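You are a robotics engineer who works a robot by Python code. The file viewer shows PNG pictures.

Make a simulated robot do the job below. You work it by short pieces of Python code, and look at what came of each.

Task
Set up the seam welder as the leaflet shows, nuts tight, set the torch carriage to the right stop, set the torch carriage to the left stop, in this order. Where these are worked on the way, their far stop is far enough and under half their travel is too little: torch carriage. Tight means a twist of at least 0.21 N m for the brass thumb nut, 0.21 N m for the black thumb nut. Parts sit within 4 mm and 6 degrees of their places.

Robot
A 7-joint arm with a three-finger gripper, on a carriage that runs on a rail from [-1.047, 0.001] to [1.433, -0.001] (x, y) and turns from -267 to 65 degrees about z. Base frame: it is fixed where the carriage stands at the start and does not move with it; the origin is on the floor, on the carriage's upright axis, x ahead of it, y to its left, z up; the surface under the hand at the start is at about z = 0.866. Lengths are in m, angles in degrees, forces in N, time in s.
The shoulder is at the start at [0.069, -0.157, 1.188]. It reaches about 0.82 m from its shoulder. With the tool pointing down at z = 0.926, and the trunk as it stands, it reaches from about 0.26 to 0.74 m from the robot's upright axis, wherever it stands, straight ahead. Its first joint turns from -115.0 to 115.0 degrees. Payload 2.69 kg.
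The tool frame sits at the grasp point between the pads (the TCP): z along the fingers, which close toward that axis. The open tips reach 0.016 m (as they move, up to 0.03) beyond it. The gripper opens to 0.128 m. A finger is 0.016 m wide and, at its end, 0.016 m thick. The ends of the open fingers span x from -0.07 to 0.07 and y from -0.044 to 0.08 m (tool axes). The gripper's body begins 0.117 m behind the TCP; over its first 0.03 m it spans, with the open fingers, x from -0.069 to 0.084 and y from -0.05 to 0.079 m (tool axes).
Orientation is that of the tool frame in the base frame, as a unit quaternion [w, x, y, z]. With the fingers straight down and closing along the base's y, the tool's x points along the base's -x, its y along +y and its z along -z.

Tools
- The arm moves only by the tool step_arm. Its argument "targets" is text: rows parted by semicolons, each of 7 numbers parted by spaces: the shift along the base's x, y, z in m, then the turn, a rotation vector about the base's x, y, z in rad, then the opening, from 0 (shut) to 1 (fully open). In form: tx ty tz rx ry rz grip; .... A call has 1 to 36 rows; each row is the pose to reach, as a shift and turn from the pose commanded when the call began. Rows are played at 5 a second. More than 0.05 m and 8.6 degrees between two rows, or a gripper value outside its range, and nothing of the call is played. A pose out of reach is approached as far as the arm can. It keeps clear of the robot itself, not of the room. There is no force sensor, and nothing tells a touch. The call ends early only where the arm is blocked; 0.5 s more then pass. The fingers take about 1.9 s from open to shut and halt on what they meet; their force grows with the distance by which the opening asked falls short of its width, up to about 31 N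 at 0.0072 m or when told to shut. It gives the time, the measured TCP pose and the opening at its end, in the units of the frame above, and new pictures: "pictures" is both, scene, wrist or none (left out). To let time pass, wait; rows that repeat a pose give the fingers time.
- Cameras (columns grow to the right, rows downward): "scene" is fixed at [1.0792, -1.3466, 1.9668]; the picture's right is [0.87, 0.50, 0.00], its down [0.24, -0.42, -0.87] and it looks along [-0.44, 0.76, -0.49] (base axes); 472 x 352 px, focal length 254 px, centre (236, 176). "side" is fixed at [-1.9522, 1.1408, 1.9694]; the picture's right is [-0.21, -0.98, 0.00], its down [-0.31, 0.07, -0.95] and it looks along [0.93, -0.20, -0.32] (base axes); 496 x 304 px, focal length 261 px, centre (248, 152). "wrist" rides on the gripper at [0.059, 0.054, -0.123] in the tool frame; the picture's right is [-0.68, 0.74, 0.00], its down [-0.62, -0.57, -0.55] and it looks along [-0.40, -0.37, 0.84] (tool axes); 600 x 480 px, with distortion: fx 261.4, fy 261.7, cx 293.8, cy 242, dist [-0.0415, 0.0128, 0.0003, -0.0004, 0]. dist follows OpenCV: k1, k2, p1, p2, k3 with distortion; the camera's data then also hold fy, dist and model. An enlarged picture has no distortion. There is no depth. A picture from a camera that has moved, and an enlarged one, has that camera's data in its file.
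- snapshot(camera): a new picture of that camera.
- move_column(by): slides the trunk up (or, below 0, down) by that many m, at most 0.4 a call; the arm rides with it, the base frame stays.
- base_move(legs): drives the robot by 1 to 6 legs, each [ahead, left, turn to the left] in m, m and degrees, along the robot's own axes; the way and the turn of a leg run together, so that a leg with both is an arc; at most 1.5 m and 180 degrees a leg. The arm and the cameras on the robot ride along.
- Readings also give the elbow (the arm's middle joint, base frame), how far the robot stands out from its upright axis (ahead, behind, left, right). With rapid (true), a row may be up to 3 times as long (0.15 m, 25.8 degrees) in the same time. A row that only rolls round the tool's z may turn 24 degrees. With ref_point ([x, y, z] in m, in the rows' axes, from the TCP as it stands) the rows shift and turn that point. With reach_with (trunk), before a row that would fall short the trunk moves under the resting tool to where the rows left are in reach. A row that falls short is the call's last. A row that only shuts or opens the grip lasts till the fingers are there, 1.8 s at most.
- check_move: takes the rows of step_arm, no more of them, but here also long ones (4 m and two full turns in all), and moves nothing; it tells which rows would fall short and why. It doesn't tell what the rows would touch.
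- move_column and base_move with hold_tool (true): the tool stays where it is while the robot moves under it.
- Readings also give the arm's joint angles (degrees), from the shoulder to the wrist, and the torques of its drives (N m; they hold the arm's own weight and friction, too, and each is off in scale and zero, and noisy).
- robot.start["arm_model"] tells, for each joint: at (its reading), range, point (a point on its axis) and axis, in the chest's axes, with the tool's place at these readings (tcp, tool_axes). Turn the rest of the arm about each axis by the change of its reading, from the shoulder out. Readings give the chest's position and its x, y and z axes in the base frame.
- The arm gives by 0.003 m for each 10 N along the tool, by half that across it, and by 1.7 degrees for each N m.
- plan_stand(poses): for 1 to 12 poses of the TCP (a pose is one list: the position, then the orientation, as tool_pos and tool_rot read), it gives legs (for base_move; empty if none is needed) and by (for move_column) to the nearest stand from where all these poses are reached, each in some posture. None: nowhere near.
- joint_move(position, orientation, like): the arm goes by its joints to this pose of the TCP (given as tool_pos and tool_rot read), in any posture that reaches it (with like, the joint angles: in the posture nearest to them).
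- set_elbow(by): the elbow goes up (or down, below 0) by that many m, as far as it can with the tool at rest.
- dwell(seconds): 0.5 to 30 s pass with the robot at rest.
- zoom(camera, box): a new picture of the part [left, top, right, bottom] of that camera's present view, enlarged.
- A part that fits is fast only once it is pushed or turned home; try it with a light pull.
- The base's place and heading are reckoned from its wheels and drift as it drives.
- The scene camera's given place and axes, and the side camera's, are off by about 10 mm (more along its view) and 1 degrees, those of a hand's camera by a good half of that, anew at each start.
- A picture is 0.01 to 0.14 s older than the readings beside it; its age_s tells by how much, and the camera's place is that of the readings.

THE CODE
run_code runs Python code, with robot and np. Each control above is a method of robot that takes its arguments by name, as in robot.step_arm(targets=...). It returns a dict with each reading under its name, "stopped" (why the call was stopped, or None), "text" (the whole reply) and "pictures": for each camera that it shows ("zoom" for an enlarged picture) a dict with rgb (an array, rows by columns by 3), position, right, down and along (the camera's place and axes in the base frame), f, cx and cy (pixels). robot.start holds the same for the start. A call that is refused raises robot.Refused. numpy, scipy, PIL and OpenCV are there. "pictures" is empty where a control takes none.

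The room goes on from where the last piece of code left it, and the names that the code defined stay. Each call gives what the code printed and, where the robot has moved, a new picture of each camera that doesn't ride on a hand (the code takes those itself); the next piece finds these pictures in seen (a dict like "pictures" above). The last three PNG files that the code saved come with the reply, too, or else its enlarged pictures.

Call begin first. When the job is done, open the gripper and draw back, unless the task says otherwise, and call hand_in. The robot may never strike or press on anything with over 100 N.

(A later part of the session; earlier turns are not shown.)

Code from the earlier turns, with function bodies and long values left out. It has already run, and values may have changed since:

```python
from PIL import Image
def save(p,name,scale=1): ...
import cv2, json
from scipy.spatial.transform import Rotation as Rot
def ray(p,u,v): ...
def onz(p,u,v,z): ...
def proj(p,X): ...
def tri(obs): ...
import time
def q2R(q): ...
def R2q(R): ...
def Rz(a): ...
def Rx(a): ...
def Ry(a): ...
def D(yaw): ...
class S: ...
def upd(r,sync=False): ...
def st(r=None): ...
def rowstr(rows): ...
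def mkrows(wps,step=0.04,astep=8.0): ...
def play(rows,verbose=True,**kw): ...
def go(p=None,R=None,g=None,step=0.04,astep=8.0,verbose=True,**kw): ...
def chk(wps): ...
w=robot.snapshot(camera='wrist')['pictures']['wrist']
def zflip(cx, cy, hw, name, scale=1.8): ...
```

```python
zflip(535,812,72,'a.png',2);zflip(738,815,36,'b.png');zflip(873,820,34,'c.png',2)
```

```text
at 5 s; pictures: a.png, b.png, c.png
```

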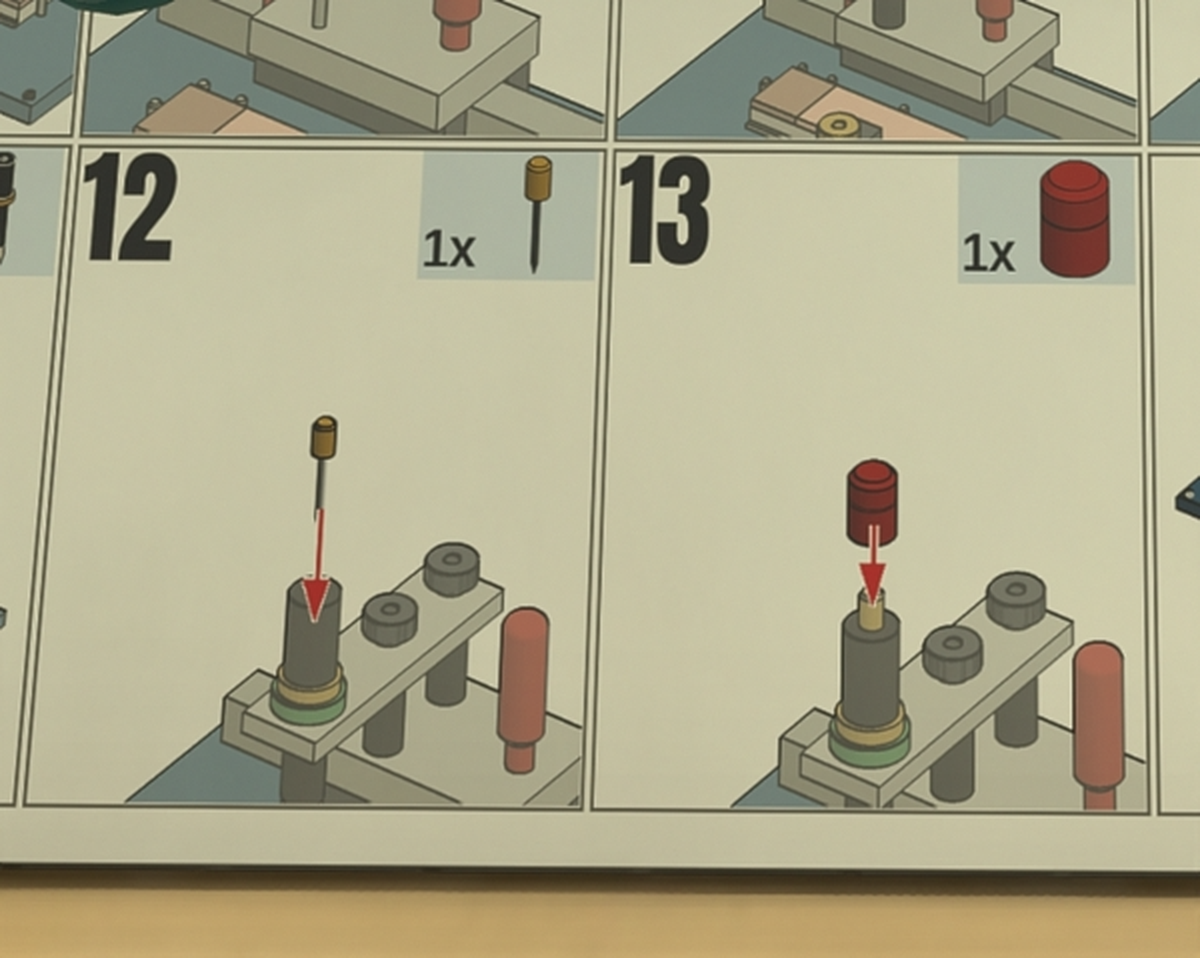

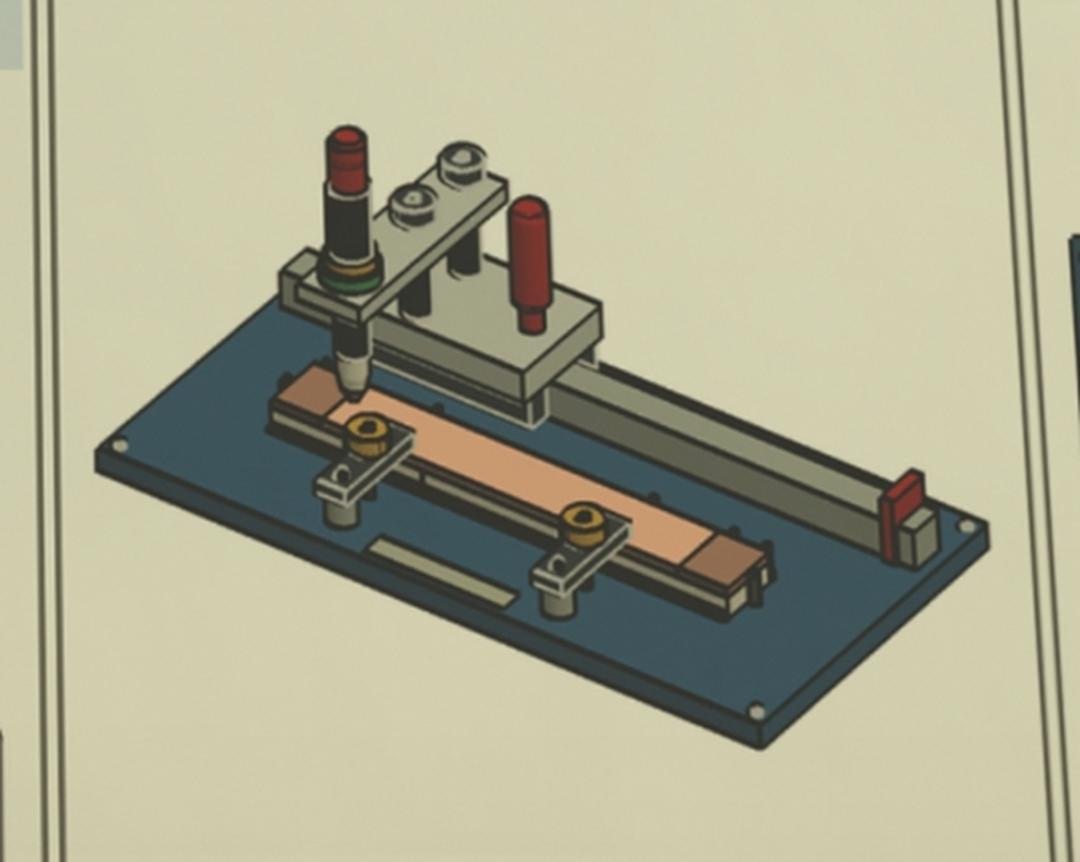

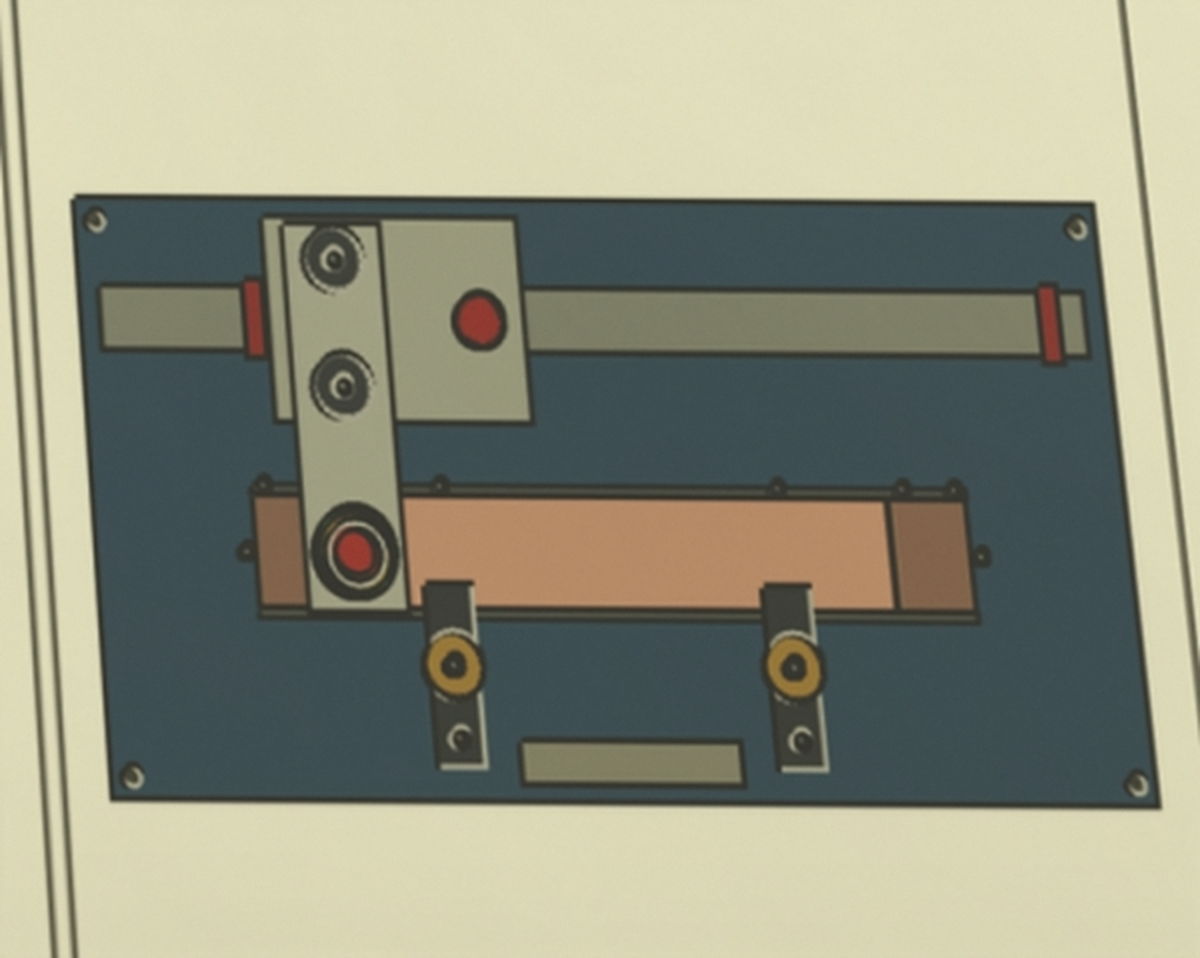

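```python
def zat(X,hw,name=None,scale=1.5,flip=True,cam='wrist'):
    w=robot.snapshot(camera=cam)['pictures'][cam]
    u,v=proj(w,np.array(X,float))[0]
    H,W=w['rgb'].shape[:2]
    hh=hw*H/W
    u=min(max(u,hw),W-hw); v=min(max(v,hh),H-hh)
    z=robot.zoom(camera=cam,box=[u-hw,v-hh,u+hw,v+hh])['pictures']['zoom']
    if name:
        im=Image.fromarray(z['rgb'][::-1,::-1] if flip else z['rgb']); im.resize((int(im.width*scale),int(im.height*scale)),Image.LANCZOS).save(name)
    return z
def onleaf(p,u,v):
    o,d=ray(p,u,v); n=np.array([0,0.876,0.482]); P=np.array([0,-0.607,0.866])
    return o+d*((P-o)@n)/(d@n)
P5=onleaf(w,600-853/2,480-518/2);P6=onleaf(w,600-345/2,480-658/2);print(P5,P6)
go([-0.14,-0.56,1.15],Rx(-38)*D(-47.4)); zat(P5,42,'a.png')
go([0.10,-0.56,1.15],Rx(-38)*D(-47.4)); zat(P6,46,'b.png')
```

```text
[-0.1759 -0.7106  1.0542] [ 0.1266 -0.671   0.9823]
t 6.5 pos [-0.1414 -0.5587  1.1505] err mm [-1.4  1.3  0.5] rerr [-0.04  0.13 -0.03] w 0.1281 J [101.1, 25.2, 9.5, 117.8, 39.6, 33.7, -125.6] stopped: None
t 8.2 pos [ 0.0998 -0.5591  1.151 ] err mm [-0.2  0.9  1. ] rerr [-0.12  0.22 -0.22] w 0.1281 J [57.4, 42.6, 4.3, 125.3, 21.1, 16.2, -79.1] stopped: None
at 8 s; pictures: scene, side, a.png, b.png
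```

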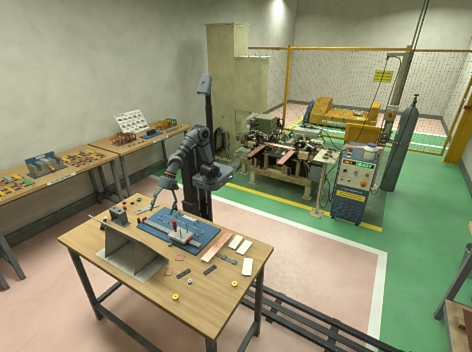

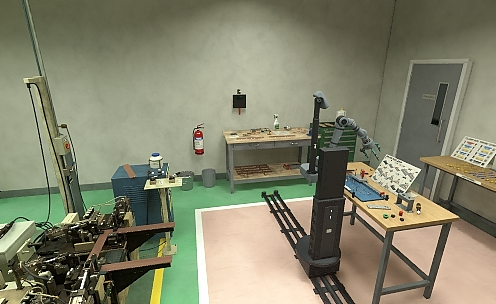

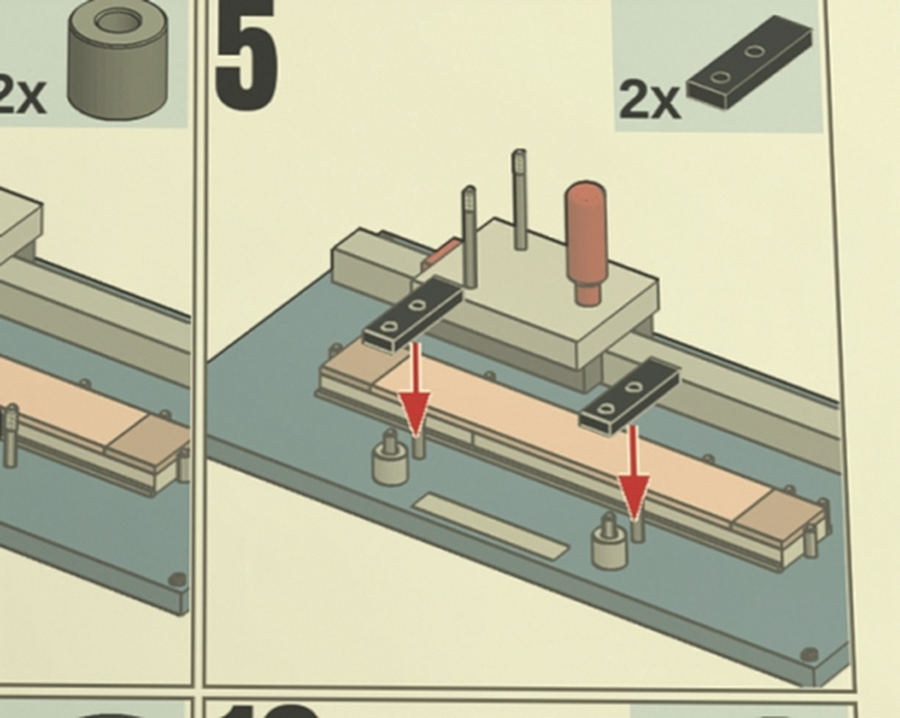

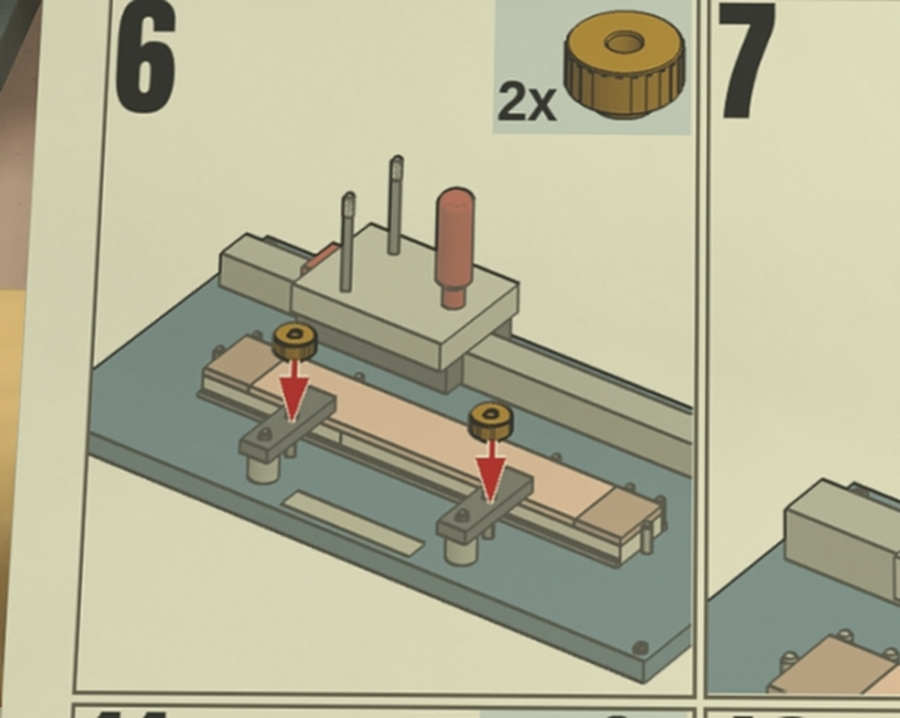

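```python
import pickle
VIEWS=[]
def grab(full=True,zooms=()):
    r=robot.snapshot(camera='wrist')
    w=r['pictures']['wrist']
    v=dict(w=w,cp=S.p.copy(),cR=S.R,last={k:x for k,x in S.last.items() if k!='pictures'},z=[robot.zoom(camera='wrist',box=list(b))['pictures']['zoom'] for b in zooms])
    VIEWS.append(v);return v
go([0.10,-0.45,1.17],D(-47))
t0=time.time()
ZB=[(0,0,300,240),(150,0,450,240),(300,0,600,240),(150,120,450,360)]
for p,R in [([0.10,-0.45,1.15],D(-47)),([0.15,-0.47,1.08],D(0)),([0.12,-0.45,1.12],D(45)),([0.05,-0.45,1.06],D(-20)),([0.1,-0.45,1.10],D(-90)),([0.05,-0.45,1.12],D(-135)),([0.1,-0.42,1.08],D(-180)),([0.12,-0.42,1.14],D(-225))]:
    go(p,R); v=grab(zooms=ZB)
    c=v['w']; Rc=np.array([c['right'],c['down'],c['along']]).T
    Rm=q2R(S.last['tool_rot'])
    print('   cam in cmd',S.R.inv().apply(c['position']-S.p),'in meas',Rm.inv().apply(c['position']-np.array(S.last['tool_pos'])),np.degrees((S.R.inv()*Rot.from_matrix(Rc)).as_rotvec()),np.degrees((Rm.inv()*Rot.from_matrix(Rc)).as_rotvec()),time.time()-t0)
def sheet(ims,name,cols=2,scale=1):
    H=max(i.shape[0] for i in ims);W=max(i.shape[1] for i in ims);n=len(ims);rows=(n+cols-1)//cols
    out=np.zeros((H*rows,W*cols,3),np.uint8)
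    for k,i in enumerate(ims): out[(k//cols)*H:(k//cols)*H+i.shape[0],(k%cols)*W:(k%cols)*W+i.shape[1]]=i
    im=Image.fromarray(out)
    if scale!=1: im=im.resize((int(im.width*scale),int(im.height*scale)),Image.LANCZOS)
    im.save(name)
sheet([v['w']['rgb'] for v in VIEWS[::2]],'a.png')
print(robot.snapshot(camera='wrist').keys())
```

```text
t 9.6 pos [ 0.0982 -0.4516  1.1701] err mm [-1.8 -1.6  0.1] rerr [-0.26 -0.01  0.08] w 0.1281 J [59.5, 38.2, 9.9, 97.0, -25.3, 86.7, -75.9] stopped: None
t 10.3 pos [ 0.0978 -0.4498  1.1512] err mm [-2.2  0.2  1.2] rerr [ 0.06 -0.15 -0.03] w 0.1281 J [58.4, 39.5, 11.1, 100.5, -23.1, 81.1, -74.2] stopped: None
   cam in cmd [ 0.0611  0.0545 -0.124 ] in meas [ 0.0594  0.0563 -0.1227] [-16.868  -38.067  128.1628] [-16.7334 -38.1931 128.0764] 3.7538654804229736
t 11.8 pos [ 0.1487 -0.4704  1.0798] err mm [-1.3 -0.4 -0.2] rerr [0.23 0.   0.23] w 0.1281 J [58.1, 31.0, 19.3, 106.4, -17.2, 63.7, -106.8] stopped: None
   cam in cmd [ 0.0602  0.0531 -0.1233] in meas [ 0.0587  0.0542 -0.1233] [-17.1143 -37.9448 127.8845] [-16.9376 -38.2619 128.0122] 7.892152309417725
t 13.5 pos [ 0.1185 -0.4496  1.1205] err mm [-1.5  0.4  0.5] rerr [ 0.07 -0.47  0.28] w 0.1281 J [67.9, 22.6, 10.0, 109.6, -19.2, 71.0, -155.7] stopped: None
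   cam in cmd [ 0.0608  0.0564 -0.1237] in meas [ 0.0589  0.0548 -0.1239] [-17.143  -38.5599 127.6192] [-16.7757 -38.1299 128.0042] 11.790621995925903
t 15.7 pos [ 0.0477 -0.449   1.0595] err mm [-2.3  1.  -0.5] rerr [ 0.    0.   -0.04] w 0.1281 J [64.5, 40.0, 17.8, 114.3, -14.9, 55.9, -99.1] stopped: None
   cam in cmd [ 0.0603  0.0557 -0.1248] in meas [ 0.0578  0.0555 -0.1253] [-16.6507 -38.1092 128.1883] [-16.6605 -38.0991 128.1542] 15.882517576217651
t 17.9 pos [ 0.0985 -0.4492  1.1004] err mm [-1.5  0.8  0.4] rerr [ 0.    0.16 -0.  ] w 0.1281 J [52.2, 47.6, 16.4, 105.6, -18.9, 68.1, -28.3] stopped: None
   cam in cmd [ 0.0602  0.0555 -0.1243] in meas [ 0.0594  0.0566 -0.1241] [-16.7136 -38.4574 128.0314] [-16.7943 -38.2792 128.0954] 20.545467853546143
t 20.1 pos [ 0.0484 -0.4499  1.1197] err mm [-1.6  0.1 -0.3] rerr [0.11 0.04 0.18] w 0.1281 J [53.3, 54.5, 16.9, 99.8, -21.0, 74.8, 6.1] stopped: None
   cam in cmd [ 0.0591  0.0543 -0.1236] in meas [ 0.0601  0.0555 -0.124 ] [-16.5474 -38.2788 127.7782] [-16.6012 -38.2361 127.9888] 24.820231199264526
t 21.8 pos [ 0.0994 -0.4191  1.0802] err mm [-0.6  0.9  0.2] rerr [ 0.   -0.11  0.  ] w 0.1281 J [39.2, 65.1, 17.9, 108.6, -16.9, 62.6, 58.8] stopped: None
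   cam in cmd [ 0.0599  0.0527 -0.1246] in meas [ 0.0607  0.0536 -0.1243] [-16.787  -38.3459 128.0329] [-16.9172 -38.4068 128.0319] 28.895811080932617
t 23.5 pos [ 0.1202 -0.4189  1.1405] err mm [0.2 1.1 0.5] rerr [ 0.04  0.11 -0.18] w 0.1281 J [36.6, 64.9, 14.2, 98.6, -22.7, 79.6, 101.2] stopped: None
   cam in cmd [ 0.0588  0.0534 -0.1246] in meas [ 0.0593  0.0542 -0.1242] [-17.0232 -38.4978 128.1927] [-16.93   -38.4388 128.0071] 32.94151258468628
dict_keys(['stopped', 'text', 'taken', 'pictures'])
at 23 s; pictures: scene, side, a.png
```

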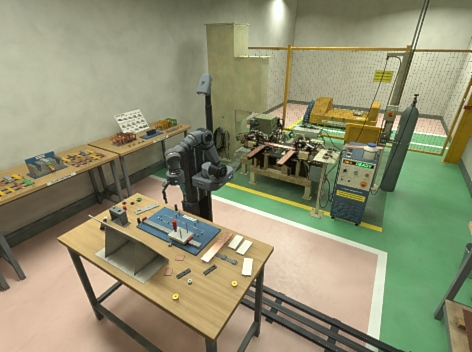

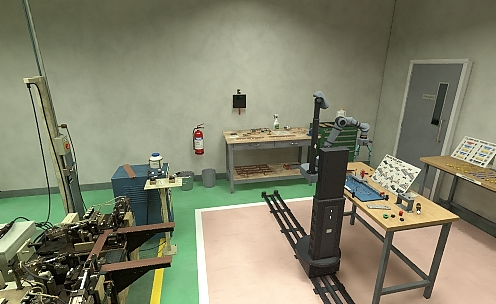

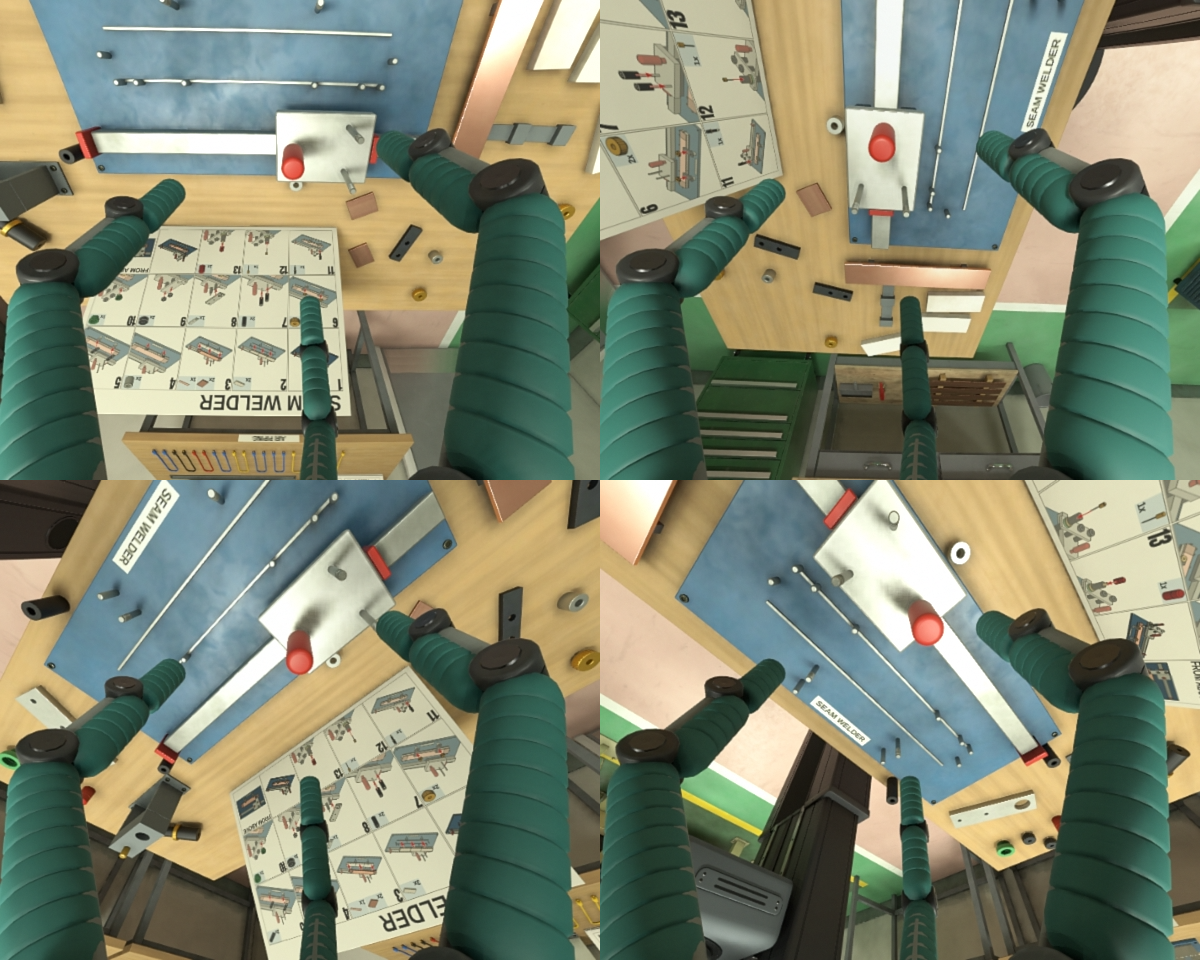

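```python
for p,R in [([0.12,-0.40,1.12],Rx(20)*D(-47)),([0.02,-0.47,1.12],Rx(-20)*D(-47)),([0.15,-0.45,1.12],Ry(25)*D(-47)),([0.0,-0.45,1.10],Ry(-25)*D(-47)),([0.0,-0.50,1.05],D(-60)),([0.1,-0.47,1.22],D(-30)),([-0.1,-0.47,1.10],D(-10))]:
    if abs(S.R.as_euler('zyx',degrees=True)[0])>0 and len(VIEWS)==8:
        go([0.12,-0.42,1.14],D(-135),verbose=False); go([0.12,-0.42,1.14],D(-47),verbose=False)
    go(p,R); v=grab(zooms=ZB)
# finger mask (open)
fm=np.zeros((480,600),np.uint8)
cv2.fillPoly(fm,[np.array([[0,480],[0,280],[12,250],[60,230],[102,193],[165,174],[190,190],[152,245],[90,305],[112,480]]),np.array([[296,292],[325,292],[342,480],[294,480]]),np.array([[370,135],[400,125],[445,123],[490,153],[545,160],[572,215],[578,480],[405,480],[440,440],[470,238],[420,210],[372,160]])],255)
sift=cv2.SIFT_create(contrastThreshold=0.02)
def feats(v):
    N=[];Ds=[];Sg=[]
    w=v['w']
    for p in v['z']:
        g=cv2.cvtColor(p['rgb'],cv2.COLOR_RGB2GRAY)
        kp,de=sift.detectAndCompute(g,None)
        if de is None: continue
        uv=np.array([k.pt for k in kp])+0.5-0.25
        n=np.stack([(uv[:,0]-p['cx'])/p['f'],(uv[:,1]-p['cy'])/p['f']],1)
        X=w['position']+n[:,:1]*w['right']+n[:,1:]*w['down']+w['along']
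        q=np.clip(proj(w,X).round().astype(int),0,[599,479])
        ok=fm[q[:,1],q[:,0]]==0
        N.append(n[ok]);Ds.append(de[ok])
    N=np.concatenate(N);Ds=np.concatenate(Ds)
    # dedupe
    from scipy.spatial import cKDTree
    keep=np.ones(len(N),bool)
    for i,j in cKDTree(N).query_pairs(0.002):
        if np.linalg.norm(Ds[i]-Ds[j])<200: keep[max(i,j)]=False
    return N[keep],Ds[keep]
for v in VIEWS: v['N'],v['D']=feats(v)
print([len(v['N']) for v in VIEWS]); print([{k:p[k] for k in ('f','cx','cy')} for p in VIEWS[0]['z']],VIEWS[0]['z'][0].keys())
import os;print(os.cpu_count())
```

```text
t 29.9 pos [ 0.1202 -0.3985  1.1215] err mm [0.2 1.5 1.5] rerr [ 0.06  0.24 -0.26] w 0.1281 J [60.7, 31.9, 21.2, 97.0, -31.1, 98.3, -75.0] stopped: None
t 31.4 pos [ 0.0207 -0.4699  1.1206] err mm [0.7 0.1 0.6] rerr [-0.31 -0.43  0.25] w 0.1281 J [64.2, 51.2, 2.5, 124.1, 4.4, 41.9, -90.4] stopped: None
t 33.5 pos [ 0.1501 -0.4495  1.1209] err mm [0.1 0.5 0.9] rerr [-0.46  0.01  0.01] w 0.1281 J [39.0, 37.2, 22.0, 98.1, -49.4, 80.6, -40.3] stopped: None
t 35.5 pos [-0.0001 -0.4516  1.1001] err mm [-0.1 -1.6  0.1] rerr [-0.    0.17  0.17] w 0.1281 J [79.8, 45.3, 24.1, 100.0, -3.6, 85.6, -112.6] stopped: None
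t 37.4 pos [-0.0006 -0.4999  1.0499] err mm [-0.6  0.1 -0.1] rerr [-0.1   0.06 -0.26] w 0.1281 J [63.5, 46.4, 29.6, 96.7, -17.1, 62.7, -66.6] stopped: None
t 39.0 pos [ 0.0986 -0.4718  1.2203] err mm [-1.4 -1.8  0.3] rerr [-0.11  0.03 -0.38] w 0.1281 J [65.5, 29.0, 11.7, 82.2, -32.6, 103.8, -96.8] stopped: None
t 40.7 pos [-0.1006 -0.4713  1.0985] err mm [-0.6 -1.3 -1.5] rerr [ 0.42 -0.5   0.13] w 0.1281 J [83.4, 36.4, 22.7, 95.8, -20.0, 72.9, -130.4] stopped: None
[1363, 1131, 1326, 1210, 1519, 1652, 1263, 767, 851, 1705, 1607, 1380, 1415, 1718, 1377]
[{'f': 505.1, 'cx': 587.1, 'cy': 482.5}, {'f': 504.3, 'cx': 287.1, 'cy': 482.5}, {'f': 503.9, 'cx': -12.1, 'cy': 482.4}, {'f': 511.2, 'cx': 287.1, 'cy': 243.4}] dict_keys(['position', 'right', 'down', 'along', 'f', 'cx', 'cy', 'age_s', 'rgb'])
2
at 41 s; pictures: scene, side, 128_zoom.png, 129_zoom.png, 130_zoom.png
```

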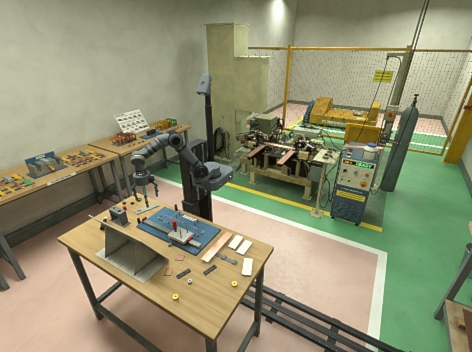

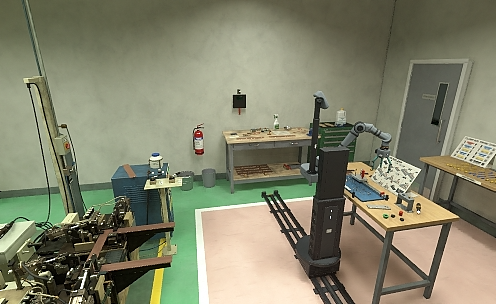

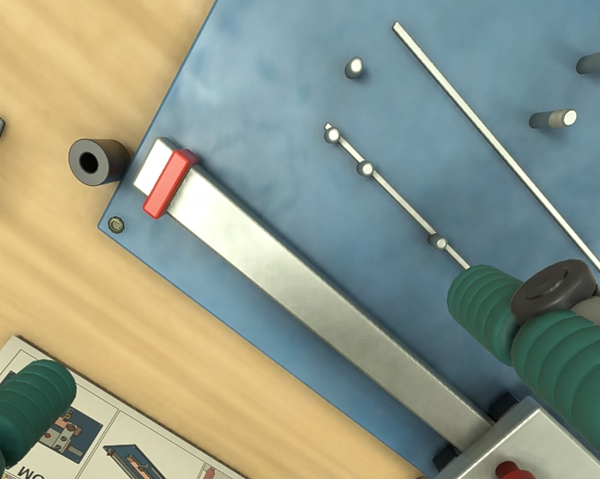

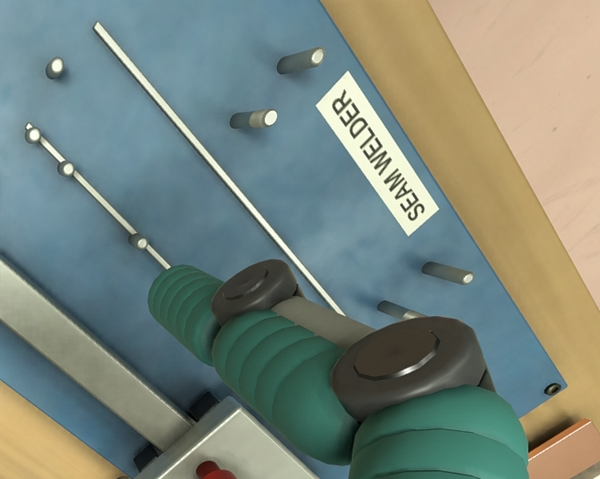

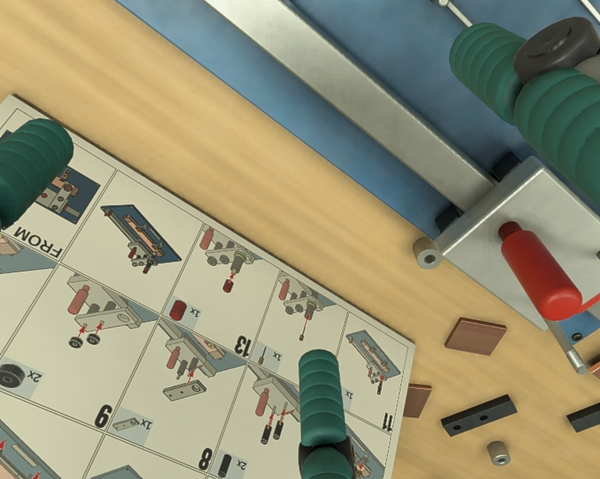

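```python
from scipy.optimize import least_squares
from scipy.sparse import lil_matrix
import itertools
def camRT(c):
    M=np.array([c['right'],c['down'],c['along']]).T
    return Rot.from_matrix(M),np.array(c['position'],float)
for v in VIEWS: v['R'],v['t']=camRT(v['w'])
bf=cv2.BFMatcher()
par={}
def find(a):
    while par.setdefault(a,a)!=a: par[a]=par[par[a]];a=par[a]
    return a
t0=time.time();cnt=np.zeros((15,15),int)
for i,j in itertools.combinations(range(len(VIEWS)),2):
    a,b=VIEWS[i],VIEWS[j]
    m=[x for x,y in bf.knnMatch(a['D'],b['D'],k=2) if x.distance<0.75*y.distance]
    if len(m)<8: continue
    ia=np.array([x.queryIdx for x in m]);ib=np.array([x.trainIdx for x in m])
    da=a['R'].apply(np.c_[a['N'][ia],np.ones(len(m))]);db=b['R'].apply(np.c_[b['N'][ib],np.ones(len(m))])
    da/=np.linalg.norm(da,axis=1)[:,None];db/=np.linalg.norm(db,axis=1)[:,None]
    n=np.cross(da,db);d=b['t']-a['t'];nn=(n*n).sum(1)+1e-12
    s=(np.cross(d,db)*n).sum(1)/nn;t=(np.cross(d,da)*n).sum(1)/nn
    gap=np.abs(n@d)/np.sqrt(nn);X=a['t']+s[:,None]*da
    ok=(gap<0.015)&(s>0.1)&(t>0.1)&(s<1.0)&(X[:,2]>0.8)
    if ok.sum()<10: continue
    E,inl=cv2.findEssentialMat(a['N'][ia[ok]],b['N'][ib[ok]],np.eye(3),cv2.RANSAC,0.999,0.002)
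    for x,y in zip(ia[ok][inl.ravel()>0],ib[ok][inl.ravel()>0]): par[find((i,x))]=find((j,y))
    cnt[i,j]=inl.sum()
print(cnt,time.time()-t0)
tr={}
for k in list(par): tr.setdefault(find(k),[]).append(k)
TR=[t for t in tr.values() if len(t)>=3 and len(set(i for i,_ in t))==len(t)]
print(len(TR))
Image.new('RGB',(8,8)).save('a.png')
```

```text
[[  0 111  90 177 196 118  42   8 110 291 275 214 183 331 162]
 [  0   0 143 108  93  44  24   9  41  93  74  86  85 149  33]
 [  0   0   0 103 129  70  24  25  44  88  96  70  93 101  29]
 [  0   0   0   0 167  65  42   0  47 188 126 188 185 167 106]
 [  0   0   0   0   0 192  67  16 114 234 271 151 241 196 113]
 [  0   0   0   0   0   0 112  54  63 124 161  84 232  97  68]
 [  0   0   0   0   0   0   0  90  67  42  37  30  50  21  42]
 [  0   0   0   0   0   0   0   0  30   0   0   0   0   0   0]
 [  0   0   0   0   0   0   0   0   0  45  73  37  57  66  71]
 [  0   0   0   0   0   0   0   0   0   0 299 290 285 382 250]
 [  0   0   0   0   0   0   0   0   0   0   0 146 201 219 138]
 [  0   0   0   0   0   0   0   0   0   0   0   0 188 192 191]
 [  0   0   0   0   0   0   0   0   0   0   0   0   0 178 168]
 [  0   0   0   0   0   0   0   0   0   0   0   0   0   0 139]
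 [  0   0   0   0   0   0   0   0   0   0   0   0   0   0   0]] 7.027434825897217
1007
at 41 s; pictures: a.png
```

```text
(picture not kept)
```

```python
vi=np.array([i for t in TR for i,_ in t]);pi=np.array([k for k,t in enumerate(TR) for _ in t]);nn=np.array([VIEWS[i]['N'][j] for t in TR for i,j in t])
NV=len(VIEWS)
Rc0=Rot.concatenate([v['R'] for v in VIEWS]);tc0=np.array([v['t'] for v in VIEWS])
Rt0=Rot.concatenate([q2R(v['last']['tool_rot']) for v in VIEWS]);tt0=np.array([v['last']['tool_pos'] for v in VIEWS])
Rcm=Rot.concatenate([v['cR'] for v in VIEWS]);tcm=np.array([v['cp'] for v in VIEWS])
Rn=(Rt0.inv()*Rc0).mean(); tn=Rt0.inv().apply(tc0-tt0).mean(0); print('nominal',tn,np.degrees(Rn.as_rotvec()),Rn.as_matrix().T)
Rtc=Rc0*Rn.inv(); ttc=tc0-Rtc.apply(tn)   # tool pose implied by camera data
def unpack(x):
    Rh=Rn*Rot.from_rotvec(x[:3]);th=tn+x[3:6]
    d=x[6:].reshape(NV,6)
    Rt=Rot.from_rotvec(d[:,:3])*Rtc;tt=ttc+d[:,3:]
    return Rh,th,Rt,tt,Rt*Rh,tt+Rt.apply(th)
W=np.ones(len(vi))
def reproj(Rc,tc):
    M=Rc.as_matrix()[vi];d=np.einsum('nij,nj->ni',M,np.c_[nn,np.ones(len(nn))]);d/=np.linalg.norm(d,axis=1)[:,None]
    P=(np.eye(3)-d[:,:,None]*d[:,None,:])*((W+1e-4)*WD)[:,None,None]
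    A=np.zeros((len(TR),3,3));b=np.zeros((len(TR),3));np.add.at(A,pi,P);np.add.at(b,pi,np.einsum('nij,nj->ni',P,tc[vi]))
    X=np.linalg.solve(A,b[:,:,None])[:,:,0]
    c=np.einsum('nji,nj->ni',M,X[pi]-tc[vi])
    return c[:,:2]/c[:,2:]-nn,X,np.linalg.norm(c,axis=1)
def res(x):
    Rh,th,Rt,tt,Rc,tc=unpack(x)
    e,X,_=reproj(Rc,tc)
    return np.concatenate([(e*np.sqrt(W)[:,None]).ravel()/0.001,(tt-ttc).ravel()/0.0007,(tt-tt0).ravel()/0.0007,(Rt*Rtc.inv()).as_rotvec().ravel()/0.002,(Rt*Rt0.inv()).as_rotvec().ravel()/0.002])
x=np.zeros(6+6*NV);WD=np.ones(len(vi))
for it,c in enumerate([0.01,0.004,0.002,0.0012,0.001]):
    e,X,dist=reproj(*unpack(x)[4:]);WD=1/np.clip(dist,0.1,2)**2;W=1/(1+(np.linalg.norm(e,axis=1)/c)**2)**2
    sol=least_squares(res,x,x_scale=0.001,max_nfev=4);x=sol.x
    print(np.median(np.linalg.norm(e,axis=1))*505,np.degrees(x[:3]),x[3:6]*1000)
Rh,th,Rt,tt,Rc,tc=unpack(x)
print('sd',np.sqrt(np.diag(np.linalg.inv(sol.jac.T@sol.jac)))[:6]*1000)
for n,(Ra,ta) in dict(cam=(Rtc,ttc),tool=(Rt0,tt0),cmd=(Rcm,tcm)).items():
    print(n,'pos',((tt-ta)*1000).mean(0),((tt-ta)*1000).std(0),'rot',np.degrees((Rt*Ra.inv()).as_rotvec()).std(0))
print(np.c_[(tt-tcm)*1000,np.degrees((Rt*Rcm.inv()).as_rotvec())].round(2))
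```

```text
nominal [ 0.0594  0.0553 -0.1241] [-16.7966 -38.2465 127.9934] [[-0.6761  0.7368  0.0002]
 [-0.6161 -0.5652 -0.5486]
 [-0.4041 -0.371   0.8361]]
2.8459208296110736 [-0.1417  0.0829 -0.0226] [-2.0737  0.6134 -1.5105]
0.4107444192957092 [-0.5448  0.5038 -0.563 ] [ 0.3967  1.2398 -4.3457]
0.19624983822653716 [-0.5845  0.527  -0.5925] [ 0.6146  1.3735 -4.1562]
0.17940370561586028 [-0.5944  0.5359 -0.6008] [ 0.6836  1.3957 -3.999 ]
0.16331772557779461 [-0.597   0.541  -0.6026] [ 0.7188  1.3881 -3.93  ]
sd [0.5582 0.9686 1.3559 0.2473 0.2531 0.7678]
cam pos [-0.2974 -0.2019  0.0075] [0.4867 0.4935 0.581 ] rot [0.0641 0.0608 0.0492]
tool pos [ 0.2974  0.2019 -0.0075] [0.5564 0.5786 0.5685] rot [0.042  0.05   0.0623]
cmd pos [-0.5359  0.3085  0.2325] [0.5694 0.8926 0.6106] rot [0.2007 0.2187 0.2103]
[[-1.23  0.31  0.19  0.09 -0.14  0.01]
 [-0.26 -0.51 -0.29  0.27 -0.1   0.31]
 [-1.19 -0.03  0.35  0.06 -0.41  0.3 ]
 [-1.27  0.82  0.52  0.    0.   -0.16]
 [-0.82  0.62  0.31 -0.01  0.16 -0.12]
 [-0.78  0.93 -0.64  0.24  0.03  0.16]
 [-0.34  1.71  0.17  0.   -0.04 -0.05]
 [ 0.48  1.81  0.38  0.13  0.14 -0.2 ]
 [ 0.03  0.57  0.46  0.06  0.26 -0.29]
 [ 0.38  0.45  0.23 -0.27 -0.39  0.25]
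 [-0.77  0.14  1.04 -0.46  0.03 -0.02]
 [-0.09 -0.79  0.4  -0.03  0.07  0.22]
 [-0.09  0.89  0.69 -0.06  0.08 -0.17]
 [-1.03 -0.78  1.1  -0.09  0.1  -0.33]
 [-1.06 -1.52 -1.42  0.39 -0.53  0.18]]
at 41 s; pictures: none, as the robot has not moved
```

```python
e,XM,dist=reproj(Rc,tc)
def setpose(p,R,t):
    q=dict(p);M=R.as_matrix();q['right'],q['down'],q['along']=M[:,0],M[:,1],M[:,2];q['position']=np.array(t);return q
for k,v in enumerate(VIEWS):
    v['W']=setpose(v['w'],Rc[k],tc[k]);v['Z']=[setpose(z,Rc[k],tc[k]) for z in v['z']]
RH,TH=Rh,th
print(RH.as_matrix().T,TH)
good=np.array([np.linalg.norm(e[pi==k],axis=1).max()<0.001 and (pi==k).sum()>=4 for k in range(len(TR))])
Xg=XM[good];print(good.sum())
low=Xg[(Xg[:,2]<0.9)&(Xg[:,1]>-0.6)]
print(np.round(low[np.argsort(low[:,2])][:,2],4))
def ortho(p,x0,x1,y0,y1,z,res=0.0005):
    # picture as seen from the robot: right = -x, down = +y
    xs=x1-(np.arange(int(round((x1-x0)/res)))+0.5)*res;ys=y0+(np.arange(int(round((y1-y0)/res)))+0.5)*res
    XX,YY=np.meshgrid(xs,ys);P=np.stack([XX.ravel(),YY.ravel(),np.full(XX.size,z)],1)
    uv=proj(p,P).astype(np.float32)-0.5
    uv[((P-p['position'])@p['along'])<0.01]=-10
    return cv2.remap(p['rgb'],uv[:,0].reshape(XX.shape),uv[:,1].reshape(XX.shape),cv2.INTER_CUBIC)
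def grid(im,x0,x1,y0,y1,res,step=0.05):
    im=im.copy()
    for x in np.arange(np.ceil(x0/step),np.floor(x1/step)+1)*step:
        u=int(round((x1-x)/res-0.5));ov=im.copy();cv2.line(ov,(u,0),(u,im.shape[0]),(255,255,0),1);im=cv2.addWeighted(ov,0.35,im,0.65,0);cv2.putText(im,'%.3f'%x if step<0.01 else '%.2f'%x,(u+2,12),0,0.4,(255,0,0),1)
    for y in np.arange(np.ceil(y0/step),np.floor(y1/step)+1)*step:
        v=int(round((y-y0)/res-0.5));ov=im.copy();cv2.line(ov,(0,v),(im.shape[1],v),(255,255,0),1);im=cv2.addWeighted(ov,0.35,im,0.65,0);cv2.putText(im,'%.3f'%y if step<0.01 else '%.2f'%y,(2,v-2),0,0.4,(255,0,0),1)
    return im
b=(-0.2,0.42,-0.62,-0.25)
Image.fromarray(grid(ortho(VIEWS[8]['W'],*b,0.878),*b,0.0005)).save('a.png')
```

```text
[[-0.6657  0.7462 -0.0018]
 [-0.6189 -0.5536 -0.5573]
 [-0.4168 -0.3699  0.8303]] [ 0.0601  0.0567 -0.1281]
282
[0.8535 0.8537 0.8537 0.855  0.8661 0.8662 0.8664 0.8665 0.8665 0.8669 0.8672 0.8672 0.8673 0.8674 0.8675 0.8675 0.8679 0.8679 0.868  0.8681 0.8681
 0.8681 0.8683 0.8693 0.8858 0.886  0.8862]
at 41 s; pictures: a.png
```

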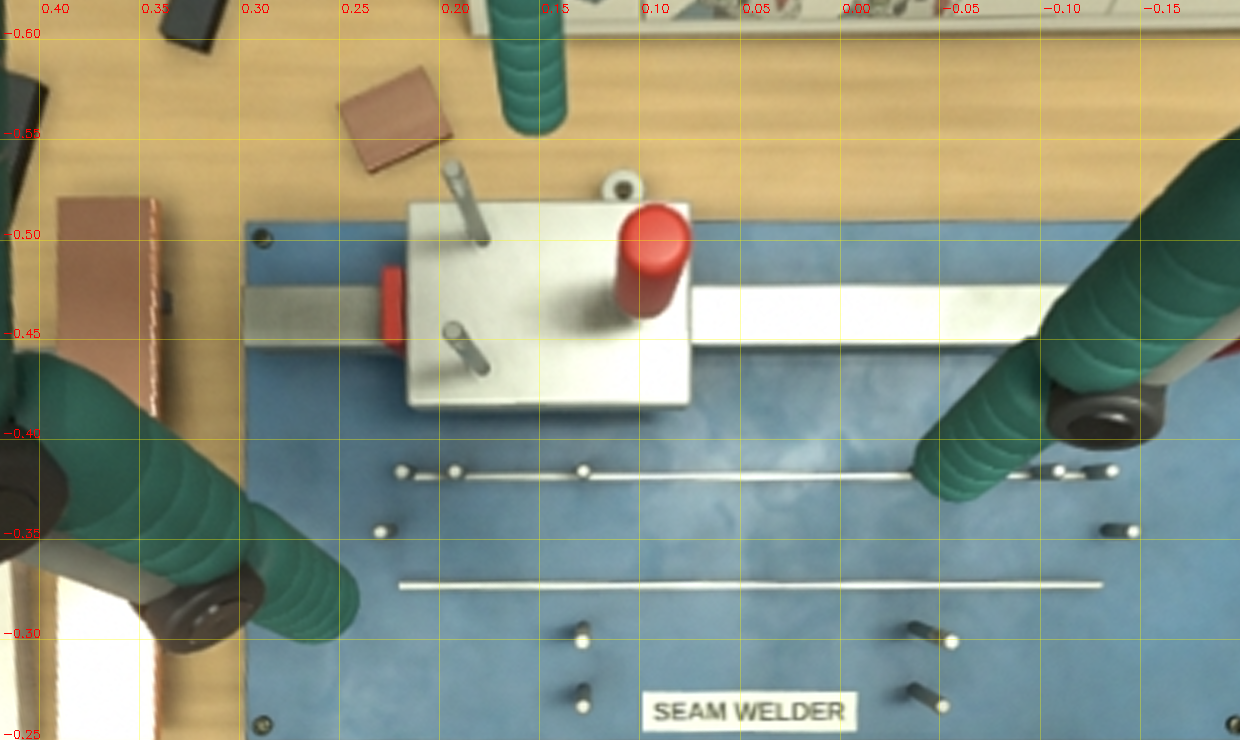

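```python
from scipy.ndimage import map_coordinates, gaussian_filter
from scipy.optimize import minimize
def best(v,X,margin=12):
    # sharpest picture of view v that shows X (None if hidden by open fingers)
    u=proj(v['W'],X)[0]
    if not(0<=u[0]<599 and 0<=u[1]<479) or (np.array(X)-v['W']['position'])@v['W']['along']<0: return None
    if v.get('fm',fm) is not None and v.get('fm',fm)[int(u[1]),int(u[0])]: return None
    c=[p for p in v['Z'] if (lambda u:margin<u[0]<p['rgb'].shape[1]-margin and margin<u[1]<p['rgb'].shape[0]-margin)(proj(p,X)[0])]
    return max(c,key=lambda p:p['f']) if c else None
def patches(views,pts,name,h=0.012,res=0.00025):
    ims=[]
    for X in pts:
        for v in views:
            p=best(v,np.array(X))
            n=int(round(2*h/res))
            im=ortho(p,X[0]-h,X[0]+h,X[1]-h,X[1]+h,X[2],res) if p is not None else np.zeros((n,n,3),np.uint8)
            im=im.copy();im[n//2,::4]=(255,0,0);im[::4,n//2]=(255,0,0);ims.append(im)
    sheet(ims,name,cols=len(views))
def sample(p,P,sig):
    key=('g',sig)
    if key not in p: p[key]=cv2.GaussianBlur(p['rgb'].astype(np.float32),(0,0),sig)
    uv=proj(p,P)-0.5
    return np.stack([map_coordinates(p[key][:,:,c],[uv[:,1],uv[:,0]],order=1,mode='nearest') for c in range(3)],1)
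AN=np.linspace(0,2*np.pi,48,endpoint=False);CIR=np.stack([np.cos(AN),np.sin(AN),0*AN],1)
def fitcirc(pics,X0,r0,fixz=False,fixr=False,ds=(0.0008,0.0004,0.0002),sign=0):
    x=np.array(list(X0)+[r0],float)*1000
    free=[0,1]+([] if fixz else [2])+([] if fixr else [3])
    for d in ds:
        def f(y):
            xx=x.copy();xx[free]=y;xx/=1000;s=0
            for p in pics:
                sg=round(max(0.5,d*0.7*p['f']/np.linalg.norm(X0-p['position'])),1)
                q=sample(p,np.r_[xx[:3]+CIR*(xx[3]-d),xx[:3]+CIR*(xx[3]+d)],sg);df=q[:48]-q[48:]
                s+=(np.sqrt(np.linalg.norm(df,axis=1)+2)).mean() if sign==0 else (np.sign(df.mean(1))*sign*np.sqrt(np.abs(df.mean(1)))).mean()
            return -s/len(pics)
        y0=x[free];o=minimize(f,y0,method='Nelder-Mead',options=dict(initial_simplex=np.r_[[y0],y0+np.eye(len(free))*d*1500],xatol=0.01,fatol=1e-3));x[free]=o.x
    return x/1000,-o.fun
PIN={}
guess=dict(endL=(230,-354,886),endR=(-141,-354,886),b1=(216,-384,886),b2=(190,-384,886),b3=(128,-384,886),b4=(-38,-384,886),b5=(-101,-384,886),b6=(-128,-384,886),
 studL=(129,-302,905),pinL=(129,-271,900),studR=(-40,-302,905),pinR=(-38,-271,900),cF=(171,-432,977),cB=(171,-488,977))
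from_=VIEWS[8]['W']
tops=dict(endL=(380,532),endR=(1133,531),b1=(402,471),b2=(455,471),b3=(583,471),b5=(1058,470),b6=(1112,470),studL=(582,641),pinL=(583,706),studR=(951,641),pinR=(943,705),cF=(453,329),cB=(452,167))
for k,g in guess.items():
    X=np.array(g)/1000.
    if k in tops:
        Q=np.array([0.42-tops[k][0]*0.0005,-0.62+tops[k][1]*0.0005,0.878]);o=from_['position'];bst=None
        for z in np.arange(X[2]-0.02,X[2]+0.02,0.001):
            Y=o+(Q-o)*(z-o[2])/(Q[2]-o[2]);ps=[p for p in (best(v,Y) for v in VIEWS) if p is not None]
            s=np.mean([np.linalg.norm(sample(p,Y+CIR[::4]*0.0015,0.5).mean(0)) - 0.5*np.linalg.norm(sample(p,Y+CIR[::4]*0.005,0.5).mean(0)) for p in ps])
            if bst is None or s>bst[0]: bst=(s,Y)
        X=bst[1]
    ps=[p for p in (best(v,X) for v in VIEWS) if p is not None]
    x_,s=fitcirc(ps,X,0.0025,ds=(0.0008,0.0005),sign=1);PIN[k]=x_;print(k,x_*1000,round(s,2),len(ps))
patches(VIEWS[:12],[PIN[k][:3] for k in ['endL','b3','studL','pinL','studR','pinR','cF','cB']],'a.png')
```

```text
endL [ 227.5179 -354.3179  886.4245    2.6375] 9.18 8
endR [-141.0002 -354.5029  886.5009    2.6637] 9.02 8
b1 [ 217.0451 -384.0474  886.3426    2.6356] 8.8 9
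b2 [ 191.0337 -384.0747  886.2213    2.6297] 8.93 10
b3 [ 128.098  -384.1472  886.1349    2.6215] 9.35 11
b4 [ -41.6967 -384.2229  886.3676    2.6256] 9.48 10
b5 [-104.5673 -384.2804  886.5029    2.6392] 9.5 9
b6 [-130.5611 -384.2564  886.3935    2.6452] 9.29 8
studL [ 128.1258 -304.3929  908.9419    2.9962] 9.79 8
pinL [ 128.0331 -272.5281  900.3713    2.6308] 8.69 6
studR [ -41.5794 -304.5978  909.4309    3.0029] 8.74 6
pinR [ -41.6755 -272.5433  900.5172    2.6869] 8.44 5
cF [ 173.1231 -429.2775  989.3953    2.7494] 4.77 11
cB [ 176.6626 -493.8183  970.7028    1.5496] 0.97 13
at 41 s; pictures: a.png
```

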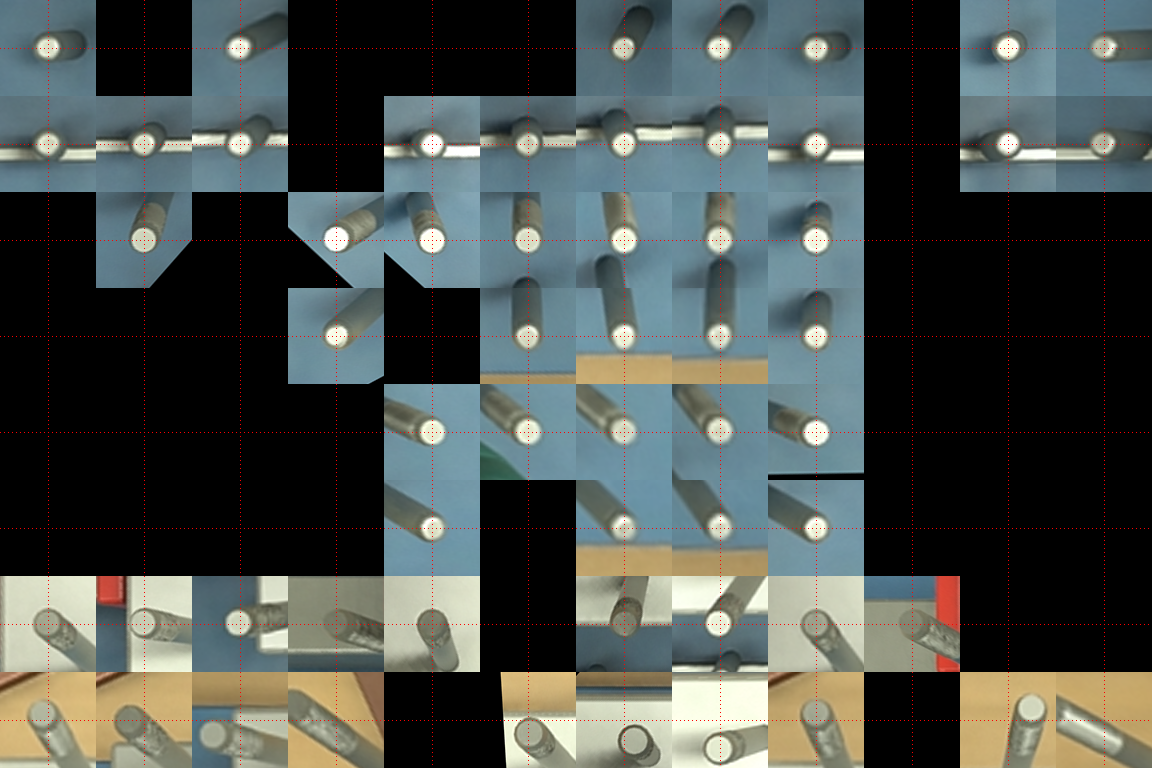

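```python
for k,g in dict(cF=(173.1,-429.3,989.4),cB=(173.1,-484.3,989.4)).items():
    X=np.array(g)/1000;ps=[p for p in (best(v,X) for v in VIEWS) if p is not None]
    PIN[k],s=fitcirc(ps,X,0.003,ds=(0.0008,0.0005,0.0003));print(k,PIN[k]*1000,s)
S.off=np.zeros(3); S.offR=Rot.identity()   # world(map) = offR*base + off
def toolpose(w,free=True):
    Rc_,tc_=camRT(w);Ra=Rc_*Rn.inv();ta=tc_-Ra.apply(tn)
    Rb=q2R(S.last['tool_rot']);tb=np.array(S.last['tool_pos'])
    R=Rot.concatenate([Ra,Rb]).mean();t=(ta+tb)/2
    if free and np.linalg.norm(t-S.p)<0.003: t=0.8*t+0.2*S.p
    return S.offR*R,S.offR.apply(t)+S.off
def shot(boxes=(),pts=(),hw=50,free=True):
    w=robot.snapshot(camera='wrist')['pictures']['wrist']
    R,t=toolpose(w,free);Rc_,tc_=R*RH,t+R.apply(TH)
    v=dict(w=w,Rt=R,tt=t,W=setpose(w,Rc_,tc_),Z=[],g=S.last['gripper_width'],cp=S.p.copy(),cR=S.R)
    if S.last['gripper_width']<0.125: v['fm']=None
    boxes=list(boxes)
    for X in pts:
        u,vv=proj(v['W'],np.array(X,float))[0];hh=hw*0.8
        u=min(max(u,hw),600-hw);vv=min(max(vv,hh),480-hh);boxes.append((u-hw,vv-hh,u+hw,vv+hh))
    for b in boxes: v['Z'].append(setpose(robot.zoom(camera='wrist',box=[float(a) for a in b])['pictures']['zoom'],Rc_,tc_))
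    return v
def orthov(v,b,z,res=0.0005):
    out=ortho(v['W'],*b,z,res)
    for p in sorted(v['Z'],key=lambda p:p['f']):
        m=dict(p);m['rgb']=np.full(p['rgb'].shape,255,np.uint8);m['rgb'][:2]=0;m['rgb'][-2:]=0;m['rgb'][:,:2]=0;m['rgb'][:,-2:]=0
        mk=ortho(m,*b,z,res)[:,:,0]>250;out[mk]=ortho(p,*b,z,res)[mk]
    return out
def show(v,b,z,name,res=0.0005,step=0.05): Image.fromarray(grid(orthov(v,b,z,res),*b,res,step)).save(name)
SV=[]
go([0.1,-0.45,1.17],D(-10),verbose=False)
for p,R in [([0.42,-0.42,1.15],Ry(15)*D(43)),([0.42,-0.40,1.10],Rx(15)*D(-47)),([0.40,-0.58,1.12],Rx(10)*D(-47))]:
    go(p,R);SV.append(shot(ZB))
b=(0.15,0.70,-0.85,-0.2)
show(SV[0],b,0.856,'a.png',0.0006);show(SV[2],b,0.856,'b.png',0.0006)
```

```text
cF [ 173.5117 -429.5846  989.5112    3.1116] 7.118990898132324
cB [ 173.1479 -487.4428  989.8653    2.9567] 6.8695244789123535
t 44.9 pos [ 0.4185 -0.4209  1.1503] err mm [-1.5 -0.9  0.3] rerr [ 0.31 -0.07  0.15] w 0.1281 J [43.2, 1.4, 40.3, 54.6, -50.3, 118.3, -127.7] stopped: None
t 47.9 pos [ 0.4212 -0.3991  1.0999] err mm [ 1.2  0.9 -0.1] rerr [-0.17 -0.17 -0.1 ] w 0.1281 J [27.5, 33.5, 43.0, 61.3, -27.1, 107.6, -49.2] stopped: None
t 49.3 pos [ 0.4093 -0.4898  1.1104] err mm [ 9.3 90.2 -9.6] rerr [ 2.55 -0.21  0.04] w 0.1281 J [61.6, -5.2, 64.0, 14.9, -50.3, 145.0, -65.1] stopped: None
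at 49 s; pictures: scene, side, a.png, b.png
```

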